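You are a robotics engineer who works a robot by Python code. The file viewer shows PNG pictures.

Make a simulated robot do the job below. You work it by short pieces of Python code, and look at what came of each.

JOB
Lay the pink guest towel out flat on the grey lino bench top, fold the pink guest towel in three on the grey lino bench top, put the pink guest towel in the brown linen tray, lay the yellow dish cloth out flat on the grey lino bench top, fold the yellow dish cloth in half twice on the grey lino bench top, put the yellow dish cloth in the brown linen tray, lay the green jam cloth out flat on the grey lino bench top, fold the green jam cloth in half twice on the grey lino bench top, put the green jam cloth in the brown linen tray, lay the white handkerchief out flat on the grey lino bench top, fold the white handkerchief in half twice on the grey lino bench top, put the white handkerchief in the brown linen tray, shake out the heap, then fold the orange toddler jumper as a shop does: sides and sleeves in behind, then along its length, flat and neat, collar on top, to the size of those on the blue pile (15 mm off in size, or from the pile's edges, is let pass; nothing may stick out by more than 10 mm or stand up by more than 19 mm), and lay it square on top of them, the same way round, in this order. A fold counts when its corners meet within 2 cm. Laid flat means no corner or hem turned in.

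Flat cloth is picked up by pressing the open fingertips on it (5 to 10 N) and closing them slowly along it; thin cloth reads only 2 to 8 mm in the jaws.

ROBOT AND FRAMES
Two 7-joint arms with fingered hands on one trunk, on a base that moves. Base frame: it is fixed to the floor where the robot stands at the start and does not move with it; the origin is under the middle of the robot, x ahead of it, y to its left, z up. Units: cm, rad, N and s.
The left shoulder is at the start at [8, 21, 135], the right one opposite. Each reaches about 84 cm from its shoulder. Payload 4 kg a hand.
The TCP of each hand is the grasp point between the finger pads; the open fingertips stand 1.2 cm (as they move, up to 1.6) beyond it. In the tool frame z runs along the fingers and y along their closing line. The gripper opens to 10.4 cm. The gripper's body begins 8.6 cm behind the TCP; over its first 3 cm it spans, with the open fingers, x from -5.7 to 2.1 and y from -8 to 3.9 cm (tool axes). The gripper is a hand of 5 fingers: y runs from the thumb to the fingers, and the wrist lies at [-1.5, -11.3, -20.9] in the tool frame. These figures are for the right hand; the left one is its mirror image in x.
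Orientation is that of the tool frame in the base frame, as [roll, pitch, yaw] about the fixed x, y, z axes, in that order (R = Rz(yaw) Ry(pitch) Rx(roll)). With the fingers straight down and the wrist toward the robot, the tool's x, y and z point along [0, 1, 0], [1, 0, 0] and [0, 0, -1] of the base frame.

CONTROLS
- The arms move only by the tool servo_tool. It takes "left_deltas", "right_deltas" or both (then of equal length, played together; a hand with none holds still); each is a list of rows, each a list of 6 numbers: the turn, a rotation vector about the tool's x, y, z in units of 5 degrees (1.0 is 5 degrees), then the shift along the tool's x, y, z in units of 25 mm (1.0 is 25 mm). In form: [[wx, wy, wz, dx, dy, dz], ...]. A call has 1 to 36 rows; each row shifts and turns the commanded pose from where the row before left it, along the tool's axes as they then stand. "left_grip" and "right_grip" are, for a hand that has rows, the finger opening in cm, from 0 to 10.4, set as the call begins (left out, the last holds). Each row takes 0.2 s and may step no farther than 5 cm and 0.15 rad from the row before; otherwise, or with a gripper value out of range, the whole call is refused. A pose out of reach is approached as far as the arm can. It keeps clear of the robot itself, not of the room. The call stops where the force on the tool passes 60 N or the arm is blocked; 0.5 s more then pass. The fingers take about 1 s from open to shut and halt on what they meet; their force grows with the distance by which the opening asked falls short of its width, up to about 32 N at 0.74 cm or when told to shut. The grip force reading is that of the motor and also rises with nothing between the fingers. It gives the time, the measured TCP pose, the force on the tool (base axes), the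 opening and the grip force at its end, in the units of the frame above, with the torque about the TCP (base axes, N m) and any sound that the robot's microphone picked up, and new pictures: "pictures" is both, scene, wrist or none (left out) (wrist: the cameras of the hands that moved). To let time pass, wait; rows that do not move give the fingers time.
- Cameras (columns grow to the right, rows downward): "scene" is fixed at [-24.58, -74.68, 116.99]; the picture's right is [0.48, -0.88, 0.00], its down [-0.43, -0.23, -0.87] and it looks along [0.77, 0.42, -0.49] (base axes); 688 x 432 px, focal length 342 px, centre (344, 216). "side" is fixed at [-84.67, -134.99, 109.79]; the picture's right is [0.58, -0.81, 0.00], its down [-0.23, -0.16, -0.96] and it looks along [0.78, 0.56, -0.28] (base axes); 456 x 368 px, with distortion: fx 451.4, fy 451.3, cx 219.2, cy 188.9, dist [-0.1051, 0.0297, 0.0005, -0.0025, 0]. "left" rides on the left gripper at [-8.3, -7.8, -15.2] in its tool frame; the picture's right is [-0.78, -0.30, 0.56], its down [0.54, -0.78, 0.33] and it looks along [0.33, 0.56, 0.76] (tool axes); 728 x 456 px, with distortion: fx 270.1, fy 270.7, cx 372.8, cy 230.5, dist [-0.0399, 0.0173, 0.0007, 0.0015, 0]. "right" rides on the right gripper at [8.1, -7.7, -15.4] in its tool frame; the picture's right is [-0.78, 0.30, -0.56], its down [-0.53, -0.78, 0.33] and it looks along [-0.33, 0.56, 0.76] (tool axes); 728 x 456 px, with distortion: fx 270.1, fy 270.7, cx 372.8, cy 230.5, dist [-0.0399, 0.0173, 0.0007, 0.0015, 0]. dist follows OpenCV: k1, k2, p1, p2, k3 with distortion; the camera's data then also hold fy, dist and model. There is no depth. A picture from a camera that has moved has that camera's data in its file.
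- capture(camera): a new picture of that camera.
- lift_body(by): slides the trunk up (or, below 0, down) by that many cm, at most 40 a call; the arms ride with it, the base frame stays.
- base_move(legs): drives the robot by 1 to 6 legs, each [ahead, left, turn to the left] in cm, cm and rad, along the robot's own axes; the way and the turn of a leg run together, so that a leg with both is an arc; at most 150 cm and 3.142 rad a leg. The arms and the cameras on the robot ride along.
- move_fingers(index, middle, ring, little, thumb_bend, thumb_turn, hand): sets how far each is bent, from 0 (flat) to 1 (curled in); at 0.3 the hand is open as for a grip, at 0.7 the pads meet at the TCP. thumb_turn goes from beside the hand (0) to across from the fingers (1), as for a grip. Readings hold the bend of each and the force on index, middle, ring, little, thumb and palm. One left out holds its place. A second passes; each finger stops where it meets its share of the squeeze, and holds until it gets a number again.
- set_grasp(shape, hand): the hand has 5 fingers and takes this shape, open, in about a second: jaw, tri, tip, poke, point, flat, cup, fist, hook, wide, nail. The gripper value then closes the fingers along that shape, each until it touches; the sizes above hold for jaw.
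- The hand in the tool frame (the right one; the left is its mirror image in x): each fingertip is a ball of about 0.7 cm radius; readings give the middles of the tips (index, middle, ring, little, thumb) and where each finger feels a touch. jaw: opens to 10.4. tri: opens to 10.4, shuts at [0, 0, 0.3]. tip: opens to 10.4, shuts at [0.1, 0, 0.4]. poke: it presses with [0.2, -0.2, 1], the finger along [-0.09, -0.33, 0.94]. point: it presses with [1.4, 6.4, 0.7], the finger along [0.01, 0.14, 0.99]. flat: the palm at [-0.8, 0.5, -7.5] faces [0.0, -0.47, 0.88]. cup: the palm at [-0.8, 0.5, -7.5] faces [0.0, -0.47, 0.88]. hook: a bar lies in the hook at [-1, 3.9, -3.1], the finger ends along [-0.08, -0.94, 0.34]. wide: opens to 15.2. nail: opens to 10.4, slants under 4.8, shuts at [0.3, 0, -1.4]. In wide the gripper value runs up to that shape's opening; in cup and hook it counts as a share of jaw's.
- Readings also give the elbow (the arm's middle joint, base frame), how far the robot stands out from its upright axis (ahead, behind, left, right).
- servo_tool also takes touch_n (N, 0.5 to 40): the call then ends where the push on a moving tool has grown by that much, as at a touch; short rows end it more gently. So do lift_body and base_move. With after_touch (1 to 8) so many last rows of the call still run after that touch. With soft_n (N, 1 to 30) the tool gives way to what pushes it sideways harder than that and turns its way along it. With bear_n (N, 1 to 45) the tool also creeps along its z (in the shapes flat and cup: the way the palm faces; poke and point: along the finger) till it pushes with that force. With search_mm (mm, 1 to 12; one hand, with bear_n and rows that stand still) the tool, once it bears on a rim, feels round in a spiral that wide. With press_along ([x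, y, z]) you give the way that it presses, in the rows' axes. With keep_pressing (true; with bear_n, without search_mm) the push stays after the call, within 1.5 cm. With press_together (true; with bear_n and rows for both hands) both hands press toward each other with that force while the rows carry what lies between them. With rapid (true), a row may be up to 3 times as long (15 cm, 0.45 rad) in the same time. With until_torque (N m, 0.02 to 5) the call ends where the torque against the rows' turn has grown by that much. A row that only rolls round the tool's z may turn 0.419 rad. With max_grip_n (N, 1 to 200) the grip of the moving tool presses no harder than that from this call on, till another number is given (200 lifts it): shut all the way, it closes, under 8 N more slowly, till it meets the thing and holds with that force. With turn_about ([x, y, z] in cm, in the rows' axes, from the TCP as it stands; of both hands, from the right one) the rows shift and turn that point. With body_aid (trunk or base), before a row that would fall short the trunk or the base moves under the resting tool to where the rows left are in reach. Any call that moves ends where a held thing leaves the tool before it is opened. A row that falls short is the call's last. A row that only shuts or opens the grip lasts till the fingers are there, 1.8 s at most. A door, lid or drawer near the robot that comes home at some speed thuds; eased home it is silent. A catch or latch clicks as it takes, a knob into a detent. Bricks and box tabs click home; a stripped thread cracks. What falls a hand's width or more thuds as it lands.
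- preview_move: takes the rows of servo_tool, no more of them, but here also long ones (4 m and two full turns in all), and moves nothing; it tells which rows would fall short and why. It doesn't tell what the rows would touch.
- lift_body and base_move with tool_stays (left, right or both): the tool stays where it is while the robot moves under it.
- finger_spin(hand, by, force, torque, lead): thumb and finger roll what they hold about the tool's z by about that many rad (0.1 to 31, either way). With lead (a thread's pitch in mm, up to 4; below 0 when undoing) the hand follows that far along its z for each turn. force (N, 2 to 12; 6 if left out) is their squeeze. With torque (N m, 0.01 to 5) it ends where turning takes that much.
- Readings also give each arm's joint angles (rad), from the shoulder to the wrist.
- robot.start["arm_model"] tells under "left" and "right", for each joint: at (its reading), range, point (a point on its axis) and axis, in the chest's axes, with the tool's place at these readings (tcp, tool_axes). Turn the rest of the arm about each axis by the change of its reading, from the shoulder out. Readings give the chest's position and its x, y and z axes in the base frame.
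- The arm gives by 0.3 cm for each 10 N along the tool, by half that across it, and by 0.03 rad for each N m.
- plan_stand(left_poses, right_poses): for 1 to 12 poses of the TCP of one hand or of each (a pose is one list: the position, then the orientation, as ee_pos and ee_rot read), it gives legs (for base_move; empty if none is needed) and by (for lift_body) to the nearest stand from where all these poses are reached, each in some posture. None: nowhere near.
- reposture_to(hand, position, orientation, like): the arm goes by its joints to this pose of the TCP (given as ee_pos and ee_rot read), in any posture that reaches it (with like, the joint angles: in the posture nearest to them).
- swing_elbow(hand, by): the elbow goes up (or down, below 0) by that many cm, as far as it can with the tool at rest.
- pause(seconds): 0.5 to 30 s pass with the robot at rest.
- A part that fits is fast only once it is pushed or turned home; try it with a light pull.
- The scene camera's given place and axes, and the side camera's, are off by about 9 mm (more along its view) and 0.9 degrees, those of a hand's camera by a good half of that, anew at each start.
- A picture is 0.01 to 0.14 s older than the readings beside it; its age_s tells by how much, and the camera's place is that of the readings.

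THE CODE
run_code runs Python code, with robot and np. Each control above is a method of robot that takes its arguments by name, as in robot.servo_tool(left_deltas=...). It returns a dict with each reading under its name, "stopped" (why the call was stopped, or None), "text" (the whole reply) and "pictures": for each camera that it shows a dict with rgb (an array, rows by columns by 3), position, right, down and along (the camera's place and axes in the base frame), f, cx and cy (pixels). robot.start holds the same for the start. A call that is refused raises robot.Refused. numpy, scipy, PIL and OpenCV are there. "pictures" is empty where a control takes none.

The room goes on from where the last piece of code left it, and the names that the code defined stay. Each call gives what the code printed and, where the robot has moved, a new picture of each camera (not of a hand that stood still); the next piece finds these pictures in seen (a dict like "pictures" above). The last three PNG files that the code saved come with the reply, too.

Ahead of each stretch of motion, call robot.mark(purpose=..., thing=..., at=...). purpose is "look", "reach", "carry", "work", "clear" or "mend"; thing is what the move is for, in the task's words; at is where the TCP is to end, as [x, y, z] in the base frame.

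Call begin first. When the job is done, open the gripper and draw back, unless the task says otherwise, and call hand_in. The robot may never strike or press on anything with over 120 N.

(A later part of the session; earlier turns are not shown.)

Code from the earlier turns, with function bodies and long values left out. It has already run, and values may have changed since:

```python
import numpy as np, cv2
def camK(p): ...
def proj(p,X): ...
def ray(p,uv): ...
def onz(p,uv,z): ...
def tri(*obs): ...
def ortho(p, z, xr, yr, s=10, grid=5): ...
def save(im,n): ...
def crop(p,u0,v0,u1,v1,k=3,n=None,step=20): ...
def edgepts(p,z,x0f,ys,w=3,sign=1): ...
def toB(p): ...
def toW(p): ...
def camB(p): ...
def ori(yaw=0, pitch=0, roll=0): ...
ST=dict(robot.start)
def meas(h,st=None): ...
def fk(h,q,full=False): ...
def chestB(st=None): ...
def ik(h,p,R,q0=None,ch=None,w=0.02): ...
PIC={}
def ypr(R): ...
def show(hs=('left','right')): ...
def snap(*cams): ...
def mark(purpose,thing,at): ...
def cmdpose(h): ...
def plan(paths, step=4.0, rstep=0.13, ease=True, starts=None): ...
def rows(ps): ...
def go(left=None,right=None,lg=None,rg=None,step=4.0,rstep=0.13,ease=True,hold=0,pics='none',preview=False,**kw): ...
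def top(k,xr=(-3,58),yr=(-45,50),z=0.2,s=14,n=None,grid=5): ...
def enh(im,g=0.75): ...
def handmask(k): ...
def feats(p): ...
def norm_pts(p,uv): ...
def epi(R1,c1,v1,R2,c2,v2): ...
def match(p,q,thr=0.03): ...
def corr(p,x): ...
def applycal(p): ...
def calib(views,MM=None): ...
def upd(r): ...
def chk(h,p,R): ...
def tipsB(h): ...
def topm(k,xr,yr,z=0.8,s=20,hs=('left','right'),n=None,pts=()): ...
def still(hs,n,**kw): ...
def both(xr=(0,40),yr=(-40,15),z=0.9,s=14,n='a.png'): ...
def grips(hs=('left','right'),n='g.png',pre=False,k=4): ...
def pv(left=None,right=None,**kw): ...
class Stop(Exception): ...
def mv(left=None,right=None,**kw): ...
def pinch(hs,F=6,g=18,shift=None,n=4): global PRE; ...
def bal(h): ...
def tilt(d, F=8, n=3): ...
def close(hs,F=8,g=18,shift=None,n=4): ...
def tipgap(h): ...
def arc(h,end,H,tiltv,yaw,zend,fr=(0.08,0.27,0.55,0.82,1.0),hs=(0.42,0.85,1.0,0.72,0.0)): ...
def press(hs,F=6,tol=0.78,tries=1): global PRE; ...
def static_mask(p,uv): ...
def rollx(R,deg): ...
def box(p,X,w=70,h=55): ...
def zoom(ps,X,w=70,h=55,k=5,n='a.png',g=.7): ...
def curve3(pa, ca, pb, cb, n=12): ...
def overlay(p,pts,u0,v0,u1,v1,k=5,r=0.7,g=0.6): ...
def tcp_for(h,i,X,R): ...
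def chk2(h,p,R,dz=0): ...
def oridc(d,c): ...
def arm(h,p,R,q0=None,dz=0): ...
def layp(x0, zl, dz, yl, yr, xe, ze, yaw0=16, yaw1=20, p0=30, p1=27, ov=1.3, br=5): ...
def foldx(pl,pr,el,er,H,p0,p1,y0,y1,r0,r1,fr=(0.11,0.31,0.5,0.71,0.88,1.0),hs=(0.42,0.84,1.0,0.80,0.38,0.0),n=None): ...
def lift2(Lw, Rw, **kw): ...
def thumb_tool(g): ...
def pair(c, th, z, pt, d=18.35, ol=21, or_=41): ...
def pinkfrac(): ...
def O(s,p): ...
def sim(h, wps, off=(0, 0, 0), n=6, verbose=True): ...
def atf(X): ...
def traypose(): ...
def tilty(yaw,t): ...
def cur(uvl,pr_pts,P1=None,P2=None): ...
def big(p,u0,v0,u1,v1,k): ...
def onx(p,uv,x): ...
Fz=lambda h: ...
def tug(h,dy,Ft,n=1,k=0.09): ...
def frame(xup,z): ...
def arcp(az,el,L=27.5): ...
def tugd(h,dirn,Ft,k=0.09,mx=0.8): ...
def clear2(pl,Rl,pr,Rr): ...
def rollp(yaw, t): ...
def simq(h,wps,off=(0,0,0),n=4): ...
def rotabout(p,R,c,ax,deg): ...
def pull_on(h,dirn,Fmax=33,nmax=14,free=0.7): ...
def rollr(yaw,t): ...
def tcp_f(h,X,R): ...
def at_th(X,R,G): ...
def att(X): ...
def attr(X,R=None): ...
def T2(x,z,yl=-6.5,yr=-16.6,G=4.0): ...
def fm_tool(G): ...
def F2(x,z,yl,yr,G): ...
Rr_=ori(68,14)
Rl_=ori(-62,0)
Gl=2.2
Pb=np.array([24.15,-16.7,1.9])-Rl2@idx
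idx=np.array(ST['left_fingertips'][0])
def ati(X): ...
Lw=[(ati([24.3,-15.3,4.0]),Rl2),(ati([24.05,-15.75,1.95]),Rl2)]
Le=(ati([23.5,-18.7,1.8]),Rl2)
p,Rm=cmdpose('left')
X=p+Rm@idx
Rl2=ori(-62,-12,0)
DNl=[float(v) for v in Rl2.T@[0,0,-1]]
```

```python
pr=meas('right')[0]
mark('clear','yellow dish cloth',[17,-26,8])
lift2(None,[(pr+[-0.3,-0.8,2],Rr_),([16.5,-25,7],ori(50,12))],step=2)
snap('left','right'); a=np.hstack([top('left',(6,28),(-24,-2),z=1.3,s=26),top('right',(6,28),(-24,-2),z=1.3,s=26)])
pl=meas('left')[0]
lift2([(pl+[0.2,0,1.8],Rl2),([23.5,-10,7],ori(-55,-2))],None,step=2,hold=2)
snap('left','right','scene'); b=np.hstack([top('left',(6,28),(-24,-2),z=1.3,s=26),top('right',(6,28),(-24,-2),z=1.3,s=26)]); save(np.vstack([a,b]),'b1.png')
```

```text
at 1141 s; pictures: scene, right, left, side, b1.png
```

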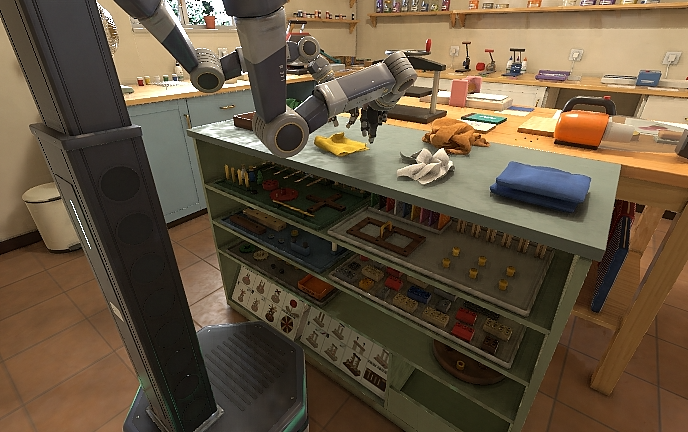

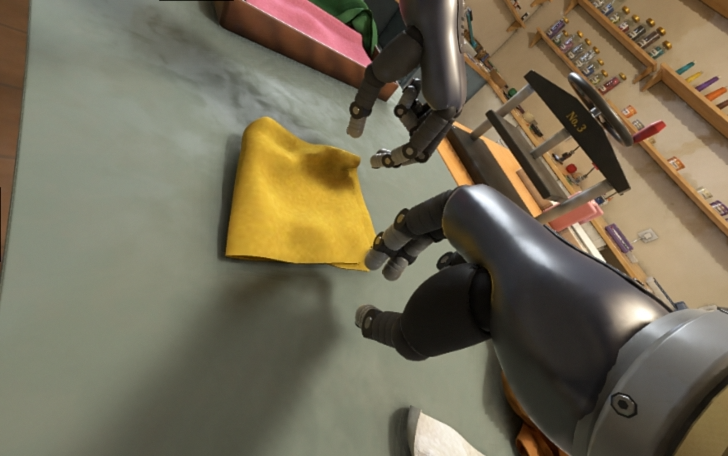

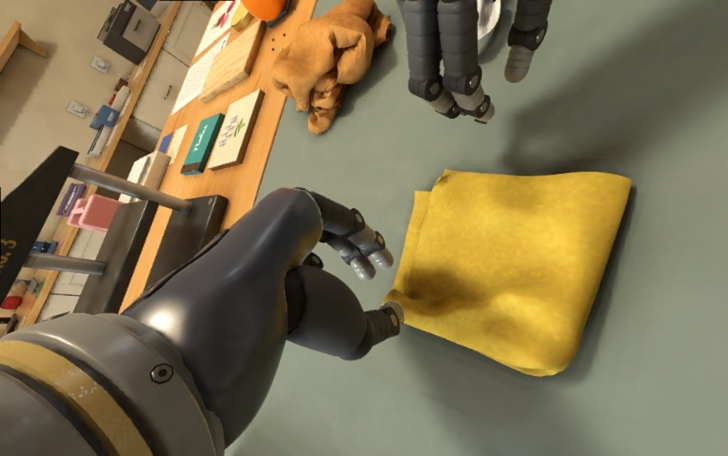

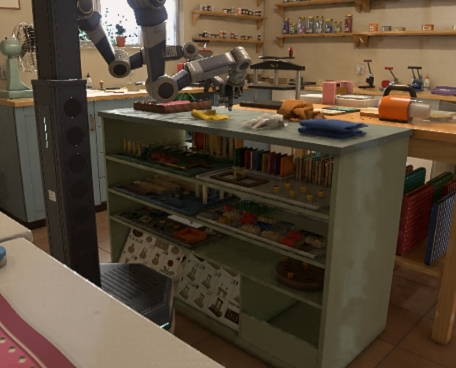

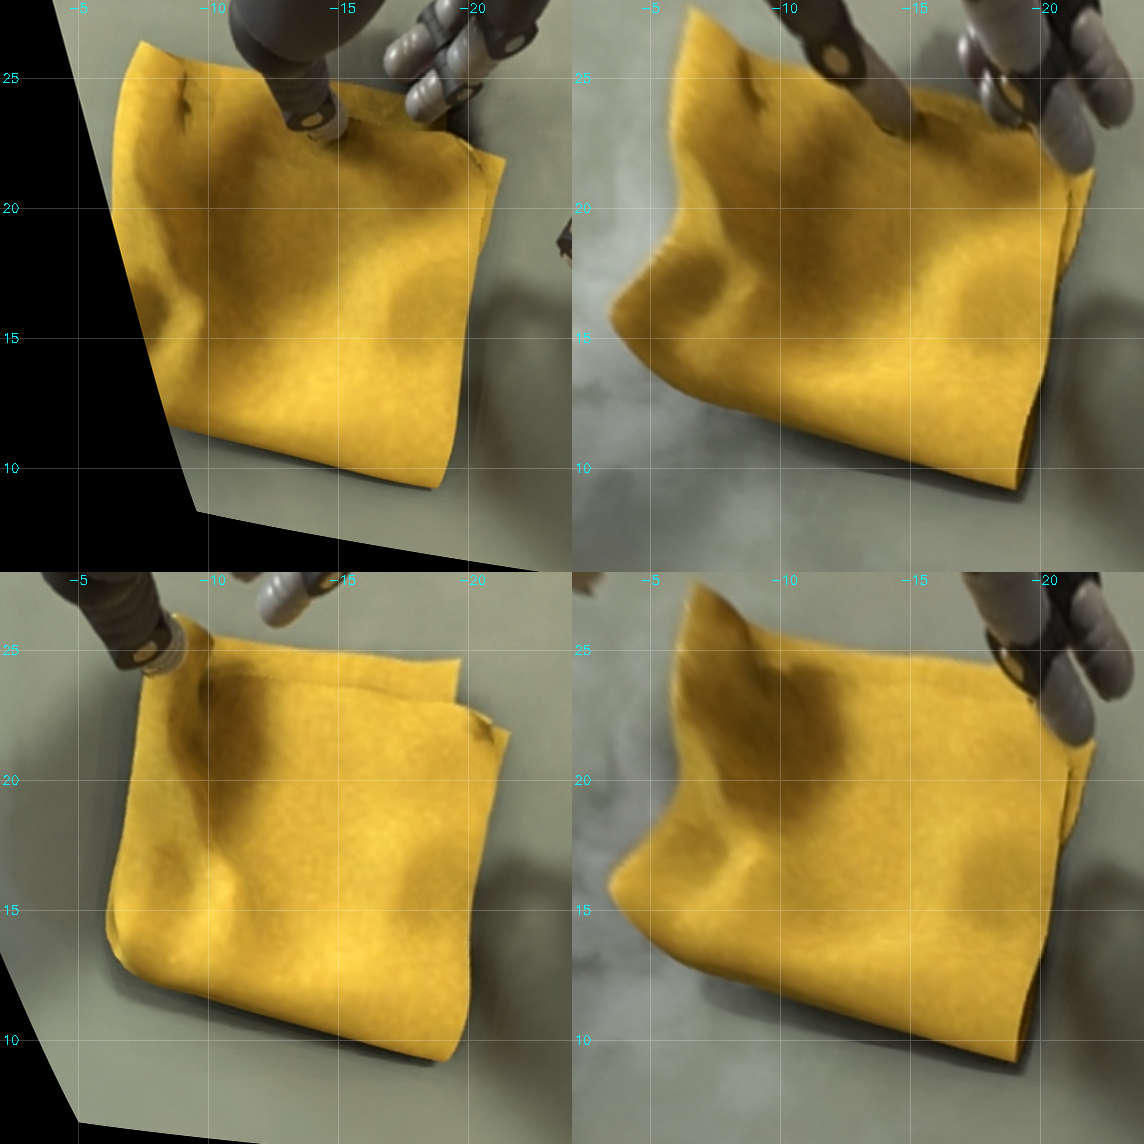

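```python
L,R_=PIC['left'],PIC['right']
save(np.hstack([enh(crop(L,370,160,470,340,5,step=10),0.9),enh(crop(R_,290,120,400,300,5,step=10),0.9)]),'a1.png')
print(tri((L,(386,296)),(R_,(359,158))),onz(L,(415,191),1.3),onz(L,(446,169),0.8),onz(R_,(370,271),0.8))
print(clear2([24.3,-8.8,3.2],ori(-85,28),[23.8,-18.3,2.4],ori(75,28)),simq('left',[([24.3,-8.8,3.2],ori(-85,28))]),simq('right',[([23.8,-18.3,2.4],ori(75,28))]))
```

```text
(array([24.62633291, -9.38920787,  3.52581661]), [0.08, 0.08]) [ 24.61042516 -19.61748862   1.3       ] [ 21.93489497 -21.85784522   0.8       ] [ 22.10707492 -22.01142351   0.8       ]
(np.float64(2.7718033416913217), 1, 1) (0.0, np.float64(0.43), array([-5., 16., 24.]), array([ 0.09,  0.85, -0.5 ,  0.46,  1.58, -1.25, -1.76])) (0.0, np.float64(0.47), array([ -8., -28.,  21.]), array([-0.03,  0.71,  0.57,  0.69,  0.76, -1.53, -1.82]))
at 1141 s; pictures: a1.png
```

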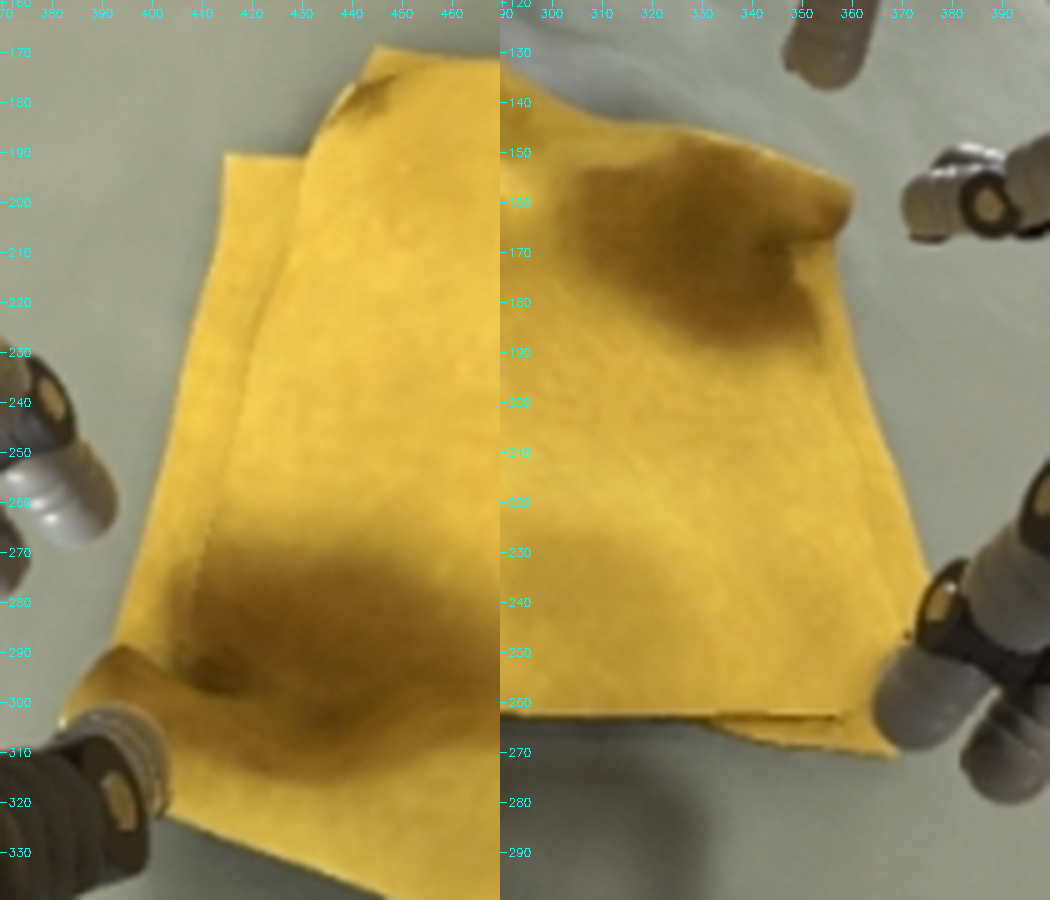

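```python
Rr_=ori(78,28); Rl_=ori(-85,33)
Pp=np.array([24.4,-18.7,2.35])
Lw=[([23.7,-10.3,6.8],ori(-70,15)),([23.4,-11.2,5.0],Rl_),([23.4,-11.4,3.2],Rl_)]
Rw=[([21.5,-23,6.5],ori(66,22)),(Pp+[0.1,-0.4,2.0],Rr_),(Pp,Rr_)]
print([round(float(clear2(*a,*b)[0]),1) for a,b in zip(Lw,Rw)],simq('left',Lw),simq('right',Rw))
mark('work','yellow dish cloth',[23.4,-5.8,2.8])
mv(left=Lw[:2],right=Rw[:2],lg=0,rg=0,step=1.3,max_grip_n=12,hold=2)
mv(left=Lw[2:],right=Rw[2:],step=1.0)
DNr=[float(v) for v in Rr_.T@[0,0,-1]]
still(['right'],5,bear_n=5,press_along=DNr,keep_pressing=True); show(); print(tipsB('right').round(1)[[0,1,4]],tipsB('left').round(1)[[0,1,4]])
snap('left','right'); save(np.hstack([enh(crop(PIC['left'],330,170,510,370,4),0.9),enh(crop(PIC['right'],250,170,430,370,4),0.9)]),'a1.png')
```

```text
[4.8, 1.7, 1.2] (0.0, np.float64(0.42), array([-5., 15., 23.]), array([ 0.06,  0.82, -0.5 ,  0.45,  1.69, -1.23, -1.82])) (0.0, np.float64(0.39), array([ -6., -29.,  22.]), array([ 0.02,  0.78,  0.55,  0.55,  0.73, -1.54, -1.88]))
left p [ 23.27 -11.31   3.16] ypr [-84.9  32.9   0. ] F [-0.2  0.3 -0.6] gap 0.0 gf 12.1 ff [0.1, 0.0, 0.1, 0.0, 0.0, 0.0] elb [-6. 15. 23.]
right p [ 24.32 -18.9    2.22] ypr [78.1 28.1 -0.2] F [-0.   0.9  4.7] gap 0.0 gf 12.4 ff [0.0, 0.0, 0.0, 0.1, 0.1, 0.1] elb [ -6. -29.  22.]
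[[ 23.6 -18.4   2. ]
 [ 25.4 -18.7   2.1]
 [ 24.3 -19.    2.1]] [[ 22.4 -11.7   2.9]
 [ 24.3 -11.4   2.9]
 [ 23.3 -11.1   2.8]]
at 1147 s; pictures: scene, right, left, side, a1.png
```

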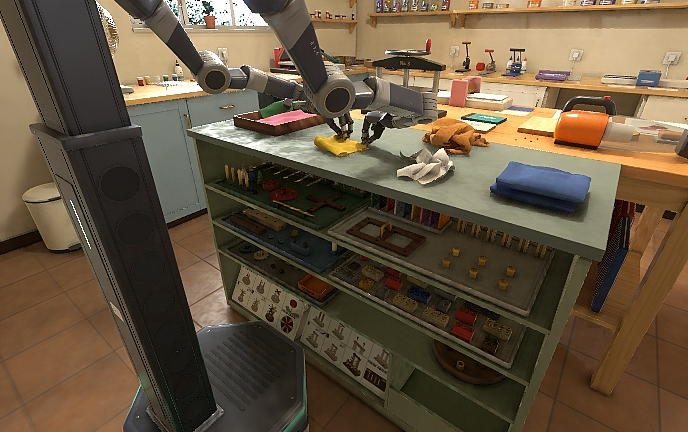

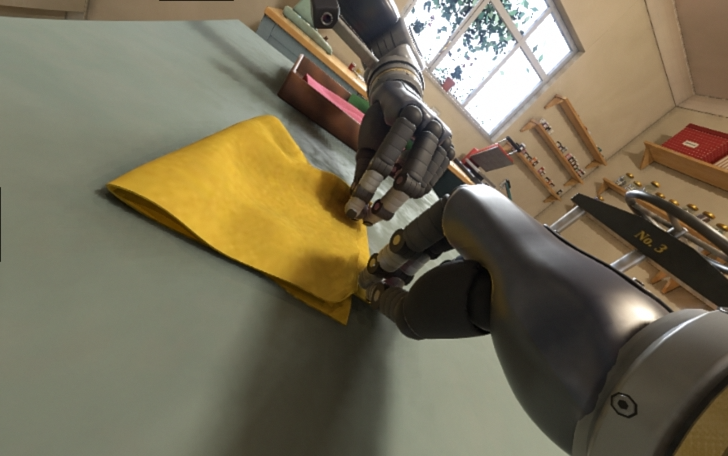

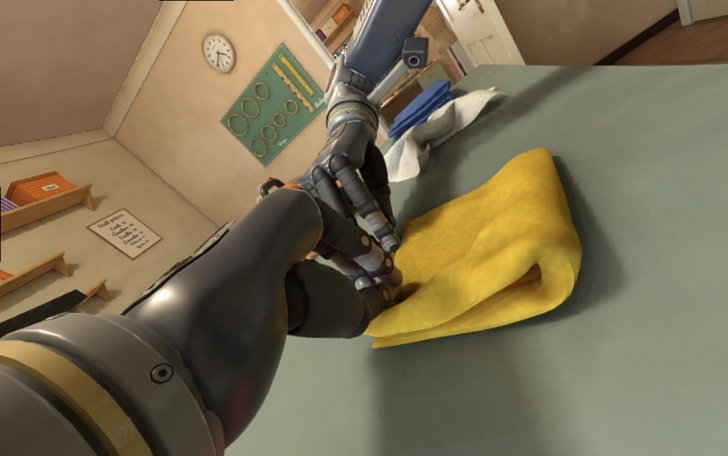

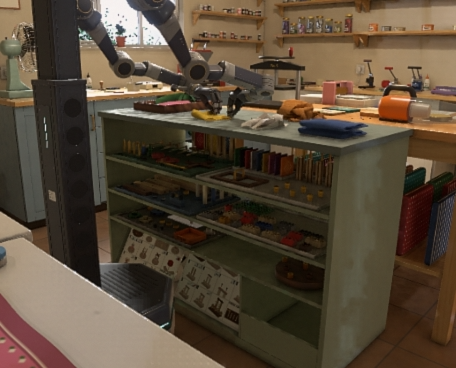

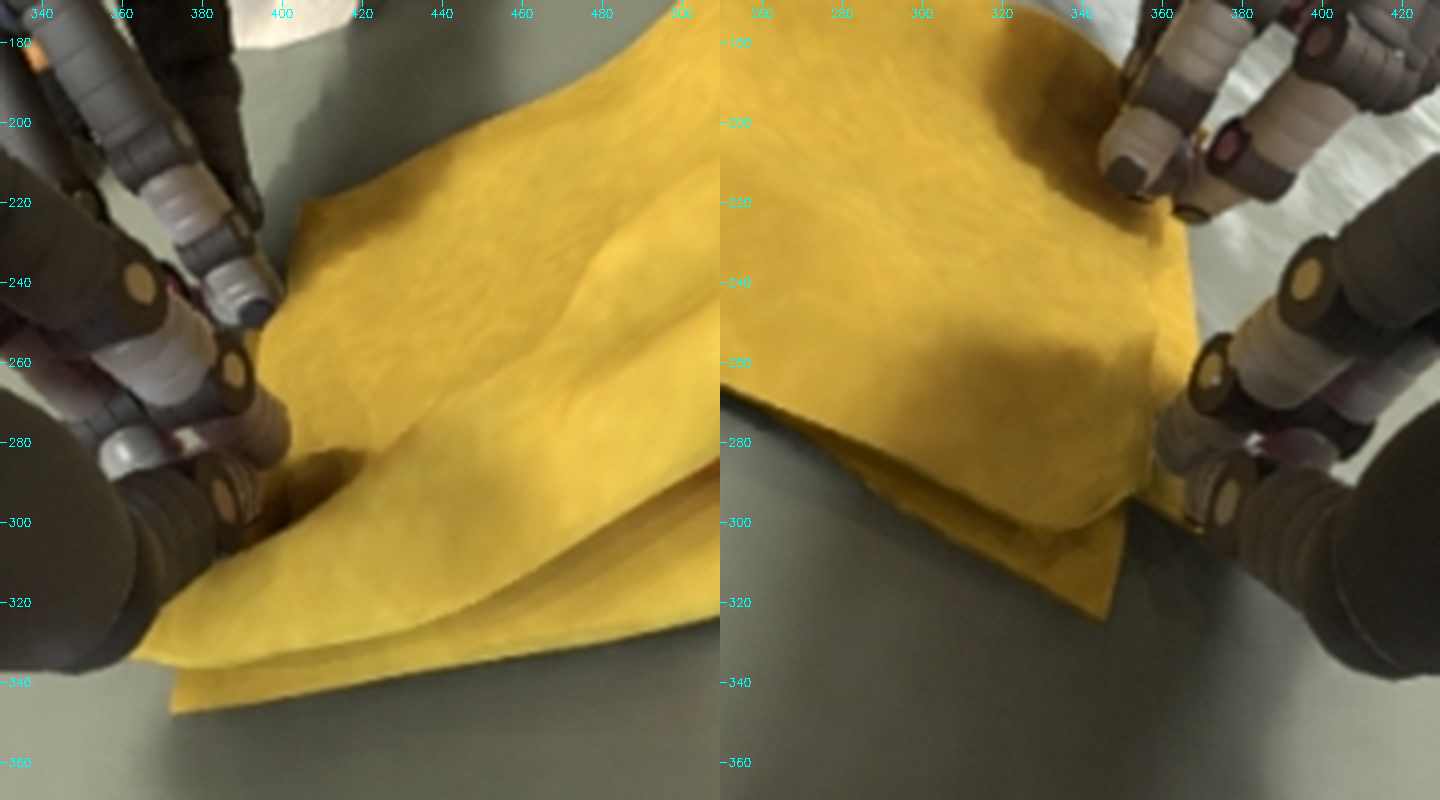

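```python
DNl=[float(v) for v in Rl_.T@[0,0,-1]]
mv(left=[([22.0,-11.5,2.9],Rl_),([22.0,-11.4,2.55],Rl_)],step=0.8,hold=1); show(['left'])
mv(left=[([22.2,-8.6,2.5],Rl_)],step=0.6,bear_n=1.5,press_along=DNl); show()
snap('left','right'); save(np.hstack([enh(crop(PIC['left'],330,170,510,370,4),0.9),enh(crop(PIC['right'],250,170,430,370,4),0.9)]),'a1.png')
```

```text
left p [ 22.   -11.46   2.61] ypr [-85.   32.8  -0.1] F [-0.2 -0.4  1. ] gap 0.0 gf 11.1 ff [0.1, 0.1, 0.1, 0.0, 0.1, 0.1] elb [-7. 16. 22.]
left p [22.3  -8.48  2.57] ypr [-85.2  33.4   0.2] F [-0.2 -1.   1.4] gap 0.0 gf 11.9 ff [0.0, 0.0, 0.0, 0.1, 0.0, 0.0] elb [-7. 17. 22.]
right p [ 24.34 -18.92   2.19] ypr [78.1 28.1 -0.2] F [0.1 0.4 3.2] gap 0.0 gf 12.3 ff [0.1, 0.0, 0.0, 0.0, 0.0, 0.0] elb [ -6. -29.  22.]
at 1150 s; pictures: scene, left, side, a1.png
```

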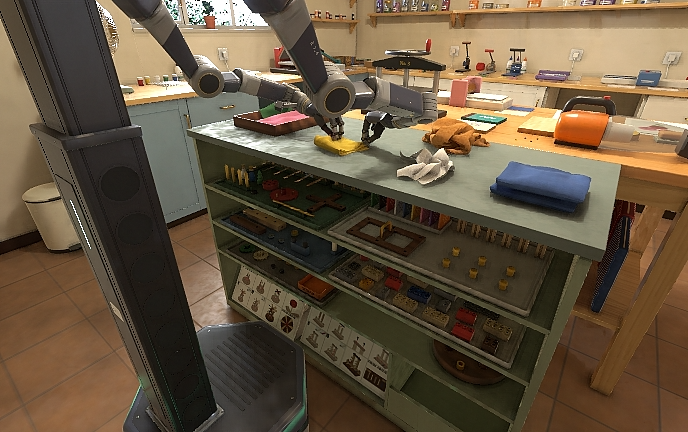

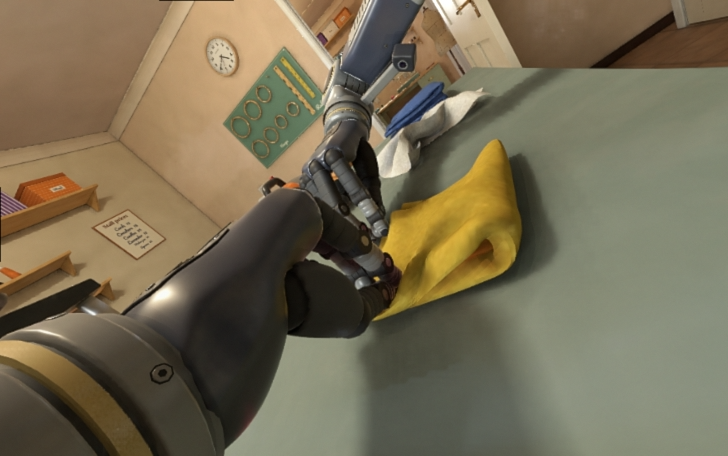

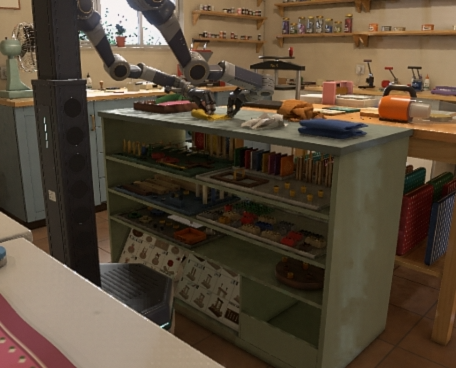

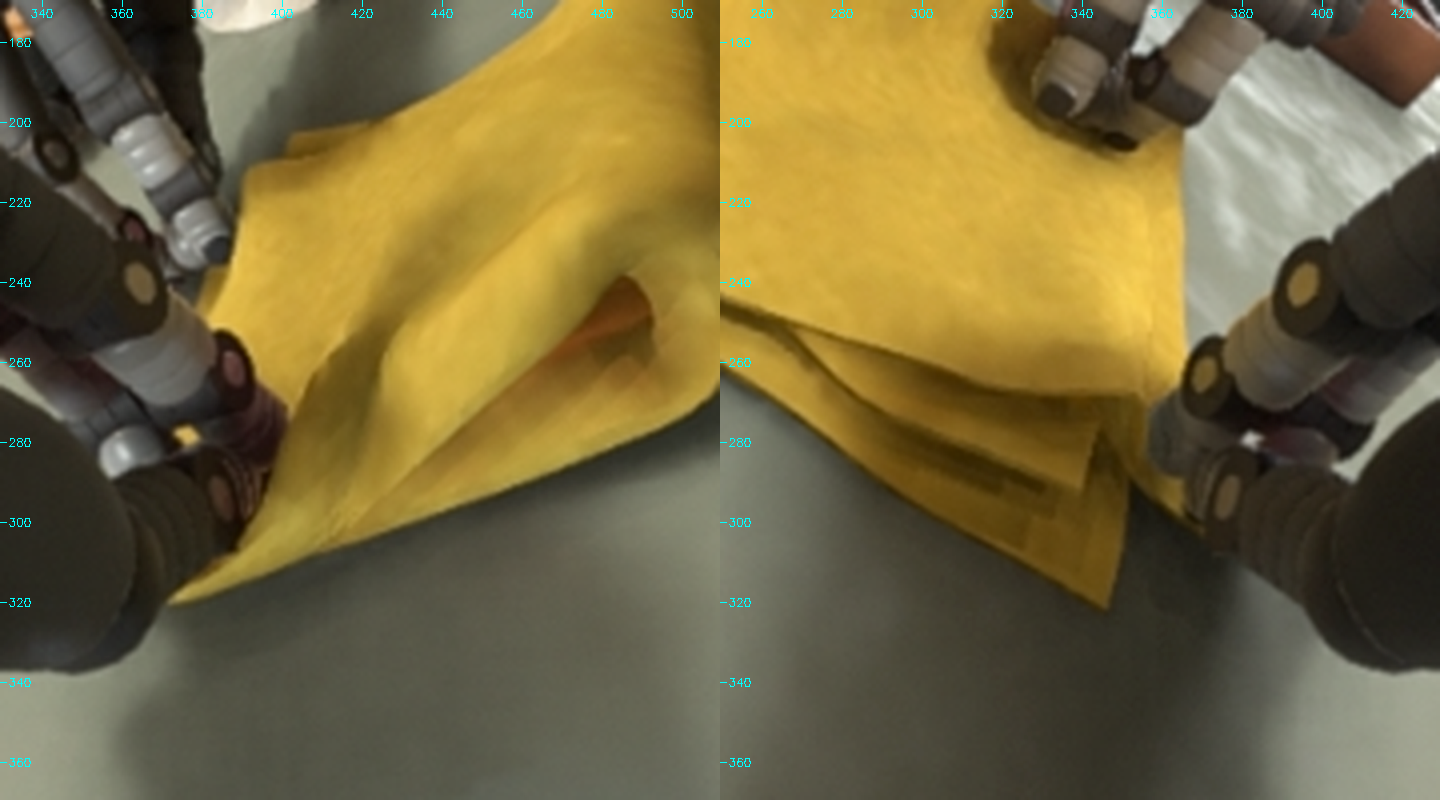

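```python
L,R_=PIC['left'],PIC['right']
save(np.hstack([enh(crop(L,370,185,450,265,9,step=10),0.9),enh(crop(R_,300,250,380,330,9,step=10),0.8)]),'a1.png')
print(onz(R_,(347,322),0.75),tri((L,(402,203)),(R_,(341,292))),tri((L,(391,211)),(R_,(352,268))),onz(R_,(371,303),0.8))
both((6,28),(-24,-2),z=1.3,s=26,n='b1.png')
```

```text
[ 22.2562319  -21.51646412   0.75      ] (array([ 20.93092696, -20.72868542,   2.09928567]), [0.02, 0.02]) (array([ 21.71157606, -18.89835094,   2.6431453 ]), [0.1, 0.1]) [ 24.52861453 -19.41106827   0.8       ]
at 1150 s; pictures: a1.png, b1.png
```

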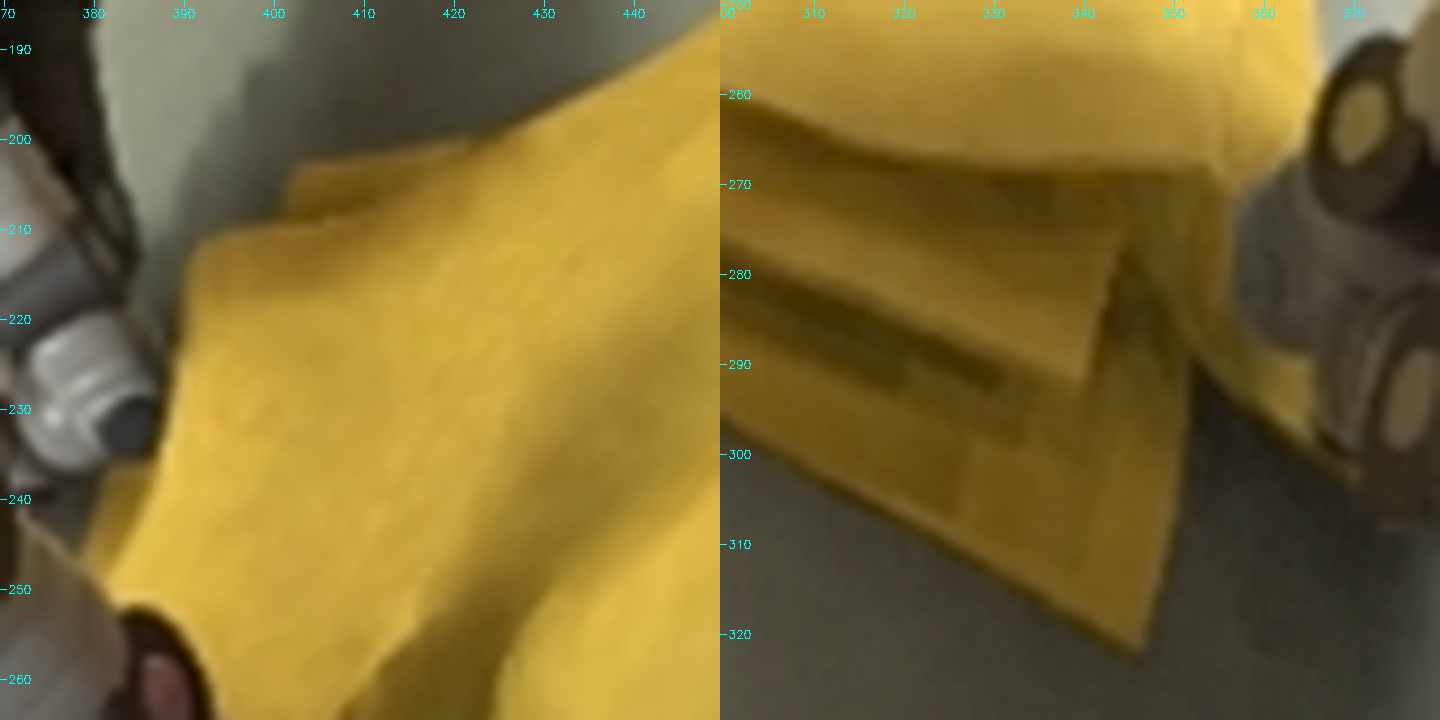

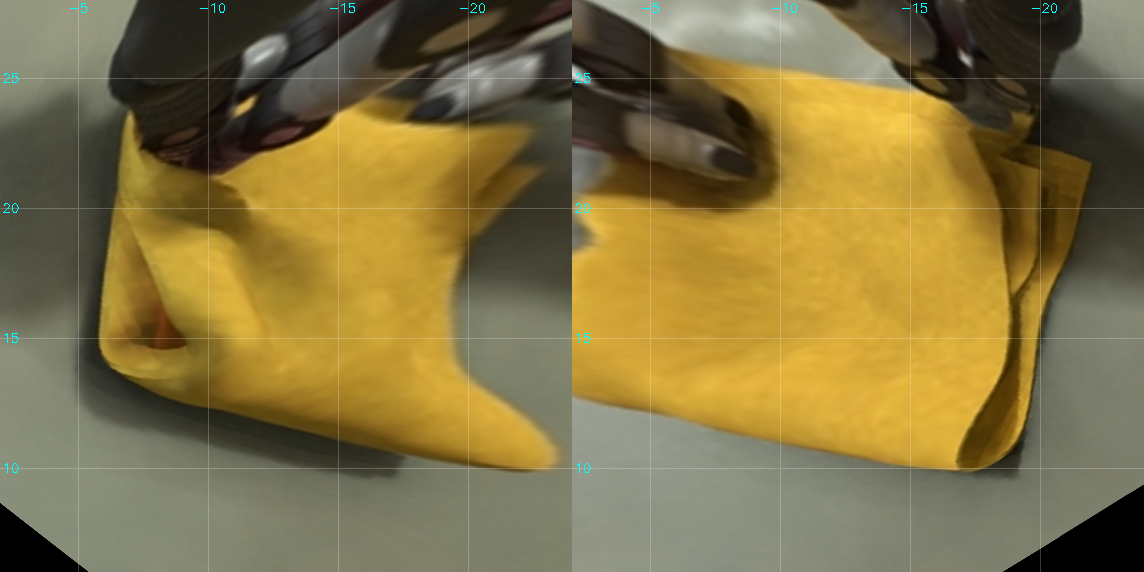

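```python
c0=np.array([17.3,-13.6]); c1=np.array([5.2,-12.0])
for h,y0 in (('right',108),('right',100),('left',62),('left',50)):
    T=[(np.r_[c0,7],ori(y0,0))]+[(np.r_[c0+(c1-c0)*g,2.6],ori(y0-170*f,0)) for f,g in ((0,0),(0.25,0.05),(0.5,0.2),(0.75,0.5),(1,1))]
    if h=='left': T=[(np.r_[20,-9,8],ori(-10,10))]+T
    print(h,y0,simq(h,T))
```

```text
right 108 (0.0, np.float64(0.11), array([-23., -22.,  16.]), array([-1.04,  0.31,  0.28,  1.47, -0.75, -1.89,  1.66]))
right 100 (0.0, np.float64(0.06), array([-22., -21.,  16.]), array([-1.06,  0.37,  0.33,  1.41, -0.77, -1.94,  1.76]))
left 62 (0.0, np.float64(0.16), array([-15.,  14.,  17.]), array([-0.  ,  0.44, -0.55,  1.36,  0.85, -1.57, -1.29]))
left 50 (0.0, np.float64(0.22), array([-12.,  14.,  18.]), array([-0.01,  0.53, -0.59,  1.25,  0.93, -1.64, -1.45]))
at 1150 s; pictures: none, as the robot has not moved
```

```python
still(['left'],3,bear_n=5,press_along=DNl)
pl=meas('left')[0]; pr=meas('right')[0]
Lw=[(pl+[0,0.2,2.5],Rl_),([21,-7,7.5],ori(-55,20)),([18.5,-9,8],ori(-5,8)),([17.3,-13.4,7],ori(55,0))]
Rw=[(pr+[0.3,-0.4,2.6],Rr_),([19,-25,8],ori(65,28)),([6,-29,8],ori(45,30)),([-4,-28,6],ori(30,32))]
print([round(float(clear2(*a,*b)[0]),1) for a,b in zip(Lw,Rw)],simq('left',Lw),simq('right',Rw))
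mark('mend','yellow dish cloth',[17.3,-13.6,2.7])
lift2(Lw[:1],Rw[:1],step=2)
mv(left=Lw[1:],right=Rw[1:],step=3.5)
snap('left','right','scene'); both((6,28),(-24,-2),z=1.3,s=26,n='b1.png'); show()
```

```text
[5.2, 11.2, 9.6, 14.3] (0.0, np.float64(0.18), array([-9.,  2., 23.]), array([-0.61,  0.82, -0.37,  0.89, -0.37, -1.83,  1.73])) (0.0, np.float64(0.3), array([-47., -24.,  23.]), array([ 0.19, -0.72,  0.39,  1.99,  1.55, -1.03, -1.65]))
left p [ 17.26 -13.27   7.26] ypr [54.6 -0.1 -0.1] F [-0.8 -0.  -0.4] gap 0.0 gf 11.4 ff [0.0, 0.0, 0.1, 0.1, 0.0, 0.1] elb [-8.  2. 23.]
right p [ -4.01 -27.96   6.34] ypr [30.1 31.5 -0. ] F [-0.5 -0.1  0.1] gap 0.0 gf 12.3 ff [0.0, 0.1, 0.0, 0.0, 0.1, 0.0] elb [-47. -26.  24.]
at 1157 s; pictures: scene, right, left, side, b1.png
```

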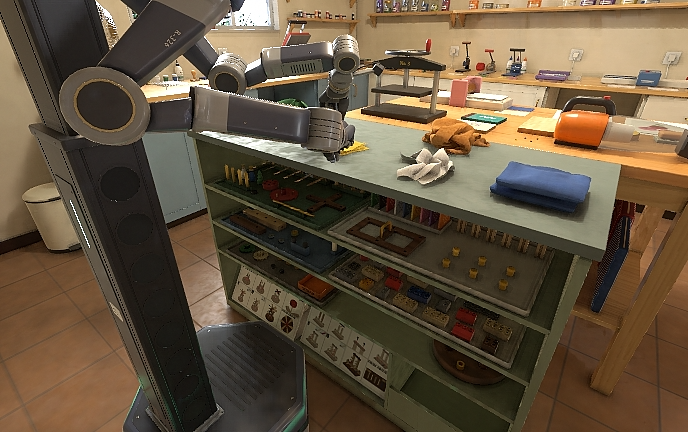

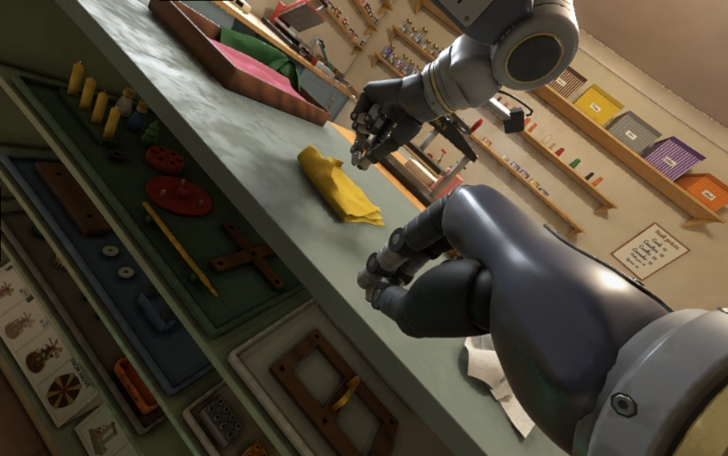

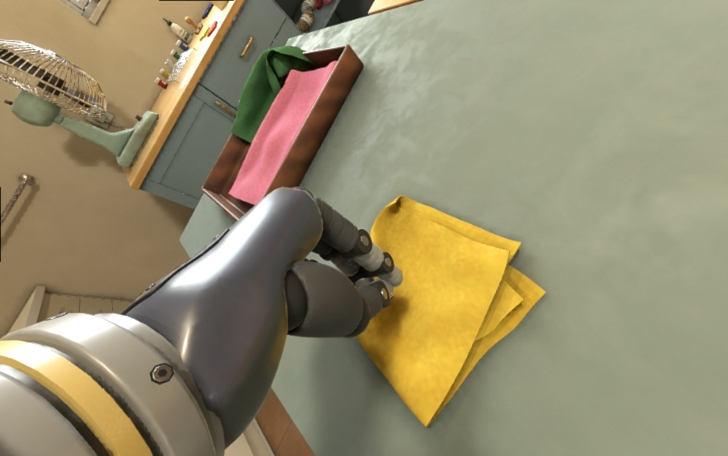

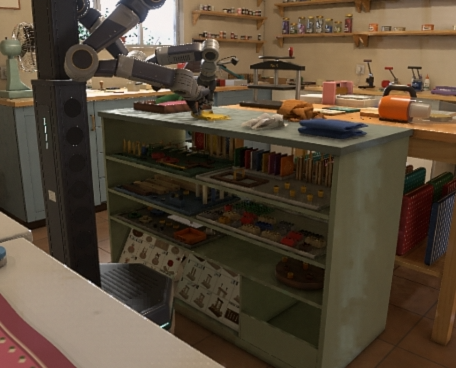

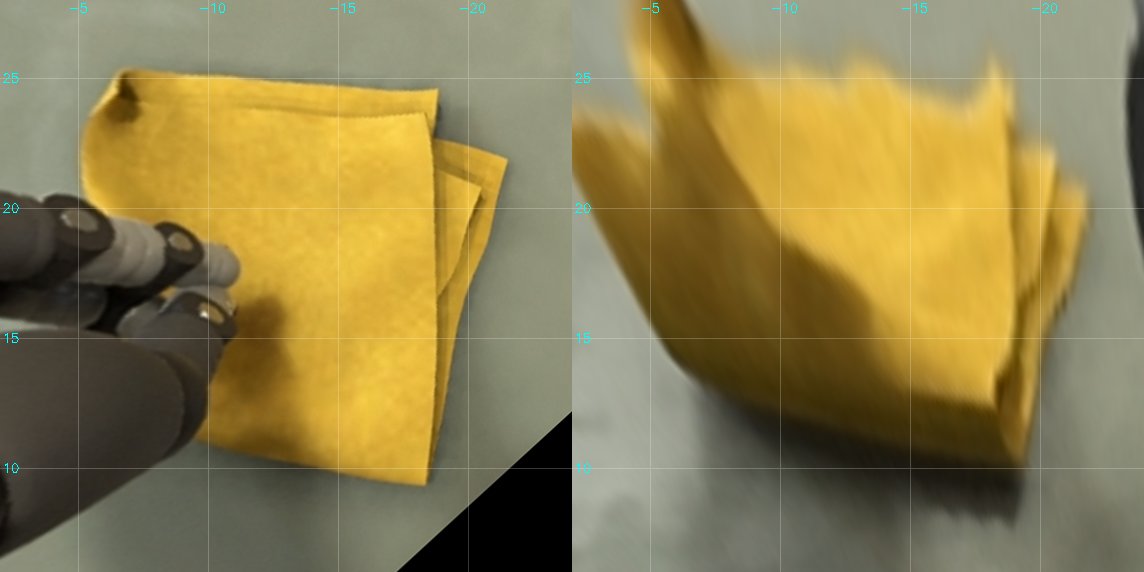

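```python
c0=np.array([17.2,-13.4]); c1=np.array([5.9,-14.0])
mv(left=[(np.r_[c0,2.9],ori(55,0))],step=1.5); still(['left'],4,bear_n=4.5); show(['left'])
z=cmdpose('left')[0][2]
T=[(np.r_[c0+(c1-c0)*g,z],ori(55-168*f,0)) for f,g in ((0.25,0.05),(0.5,0.2),(0.75,0.5),(1,1))]
print([round(float(clear2(*a,*meas('right'))[0]),1) for a in T],simq('left',T))
mark('mend','yellow dish cloth',np.r_[c1,z])
mv(left=T[:2],step=2,rstep=0.11,bear_n=4.5)
snap('left','right','scene'); both((2,28),(-26,0),z=1.3,s=22,n='b1.png'); show(['left'])
```

```text
left p [ 17.24 -13.44   2.41] ypr [55.2  0.1 -0.2] F [0.2 0.1 5.8] gap 0.0 gf 11.5 ff [0.0, 0.0, 0.0, 0.0, 0.0, 0.1] elb [-9.  2. 22.]
[10.5, 8.9, 14.5, 9.6] (0.0, np.float64(0.36), array([-11.,  15.,  19.]), array([ 0.04,  0.57, -0.76,  1.23,  1.  , -1.48, -1.3 ]))
left p [ 14.95 -13.52   2.37] ypr [-28.8   0.1  -0.3] F [ 1.4 -0.2  4.3] gap 0.0 gf 12.4 ff [0.0, 0.0, 0.0, 0.0, 0.0, 0.0] elb [-16.  13.  16.]
at 1163 s; pictures: scene, left, side, b1.png
```

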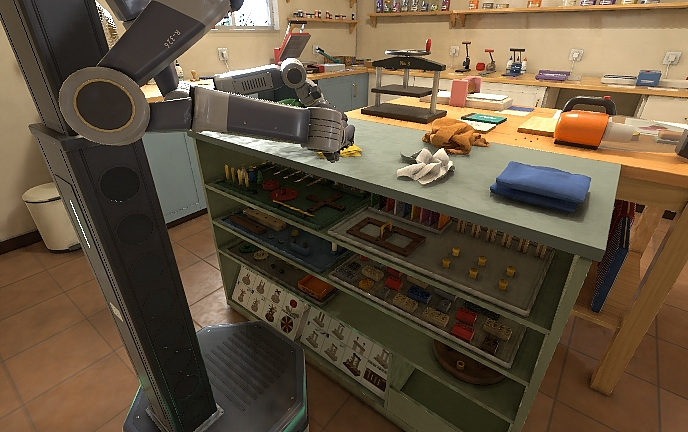

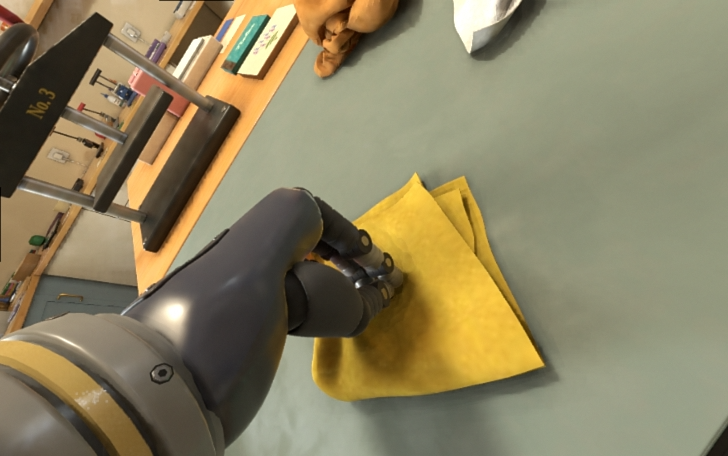

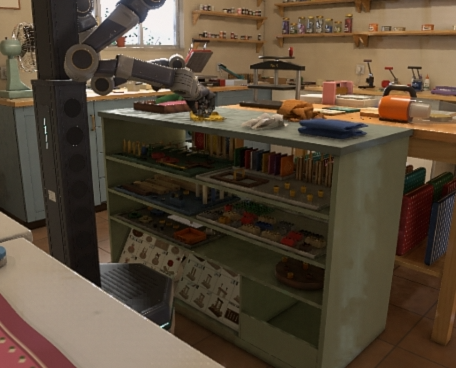

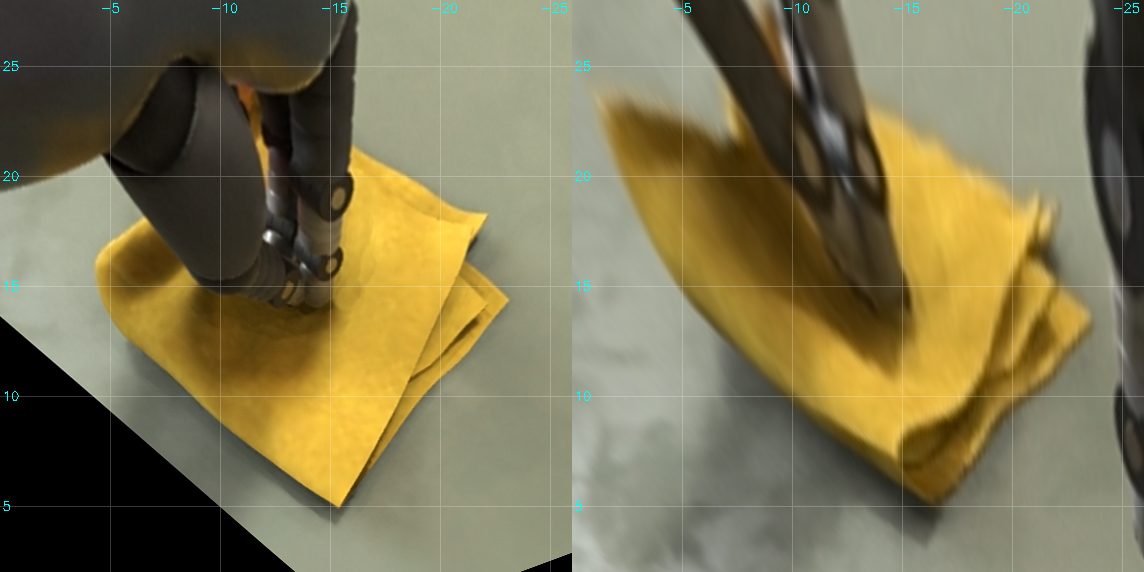

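```python
p=meas('left')[0]
hd=np.radians(-38); u=np.array([np.cos(hd),np.sin(hd)])
P0=np.array([18.0,-16.6]); Lt=10.5; Q=P0+4.2*u-Lt*u
mv(left=[(p+[0.3,-0.3,1.8],ori(-24,0)),(np.r_[P0,4.6],ori(10,0)),(np.r_[P0,2.9],ori(22,0))],step=1.5); still(['left'],4,bear_n=4)
z=cmdpose('left')[0][2]
def arc(a): return np.r_[Q+Lt*np.array([np.cos(np.radians(a)),np.sin(np.radians(a))]),z]
T=[(np.r_[P0+2.5*u,z],ori(20,0))]+[(arc(a),ori(22+(a+38)*0.92,0)) for a in (-50,-70,-90,-110)]
print(Q,[round(float(clear2(*a,*meas('right'))[0]),1) for a in T],simq('left',T))
mv(left=T,step=1.8,rstep=0.11,bear_n=4)
snap('left','right','scene'); both((0,26),(-30,-4),z=1.3,s=22,n='b1.png'); show(['left'])
```

```text
[ 13.03553225 -12.72133271] [11.0, 10.4, 6.1, 2.4, 2.4] (0.0, np.float64(0.57), array([-14.,  11.,  17.]), array([-0.3 ,  0.46, -0.66,  1.35,  0.16, -1.08,  0.2 ]))
left p [  9.63 -22.49   2.53] ypr [-44.2  -0.2  -0.1] F [0.5 0.1 3.7] gap 0.0 gf 11.6 ff [0.0, 0.0, 0.0, 0.0, 0.0, 0.0] elb [-14.  10.  17.]
at 1169 s; pictures: scene, left, side, b1.png
```

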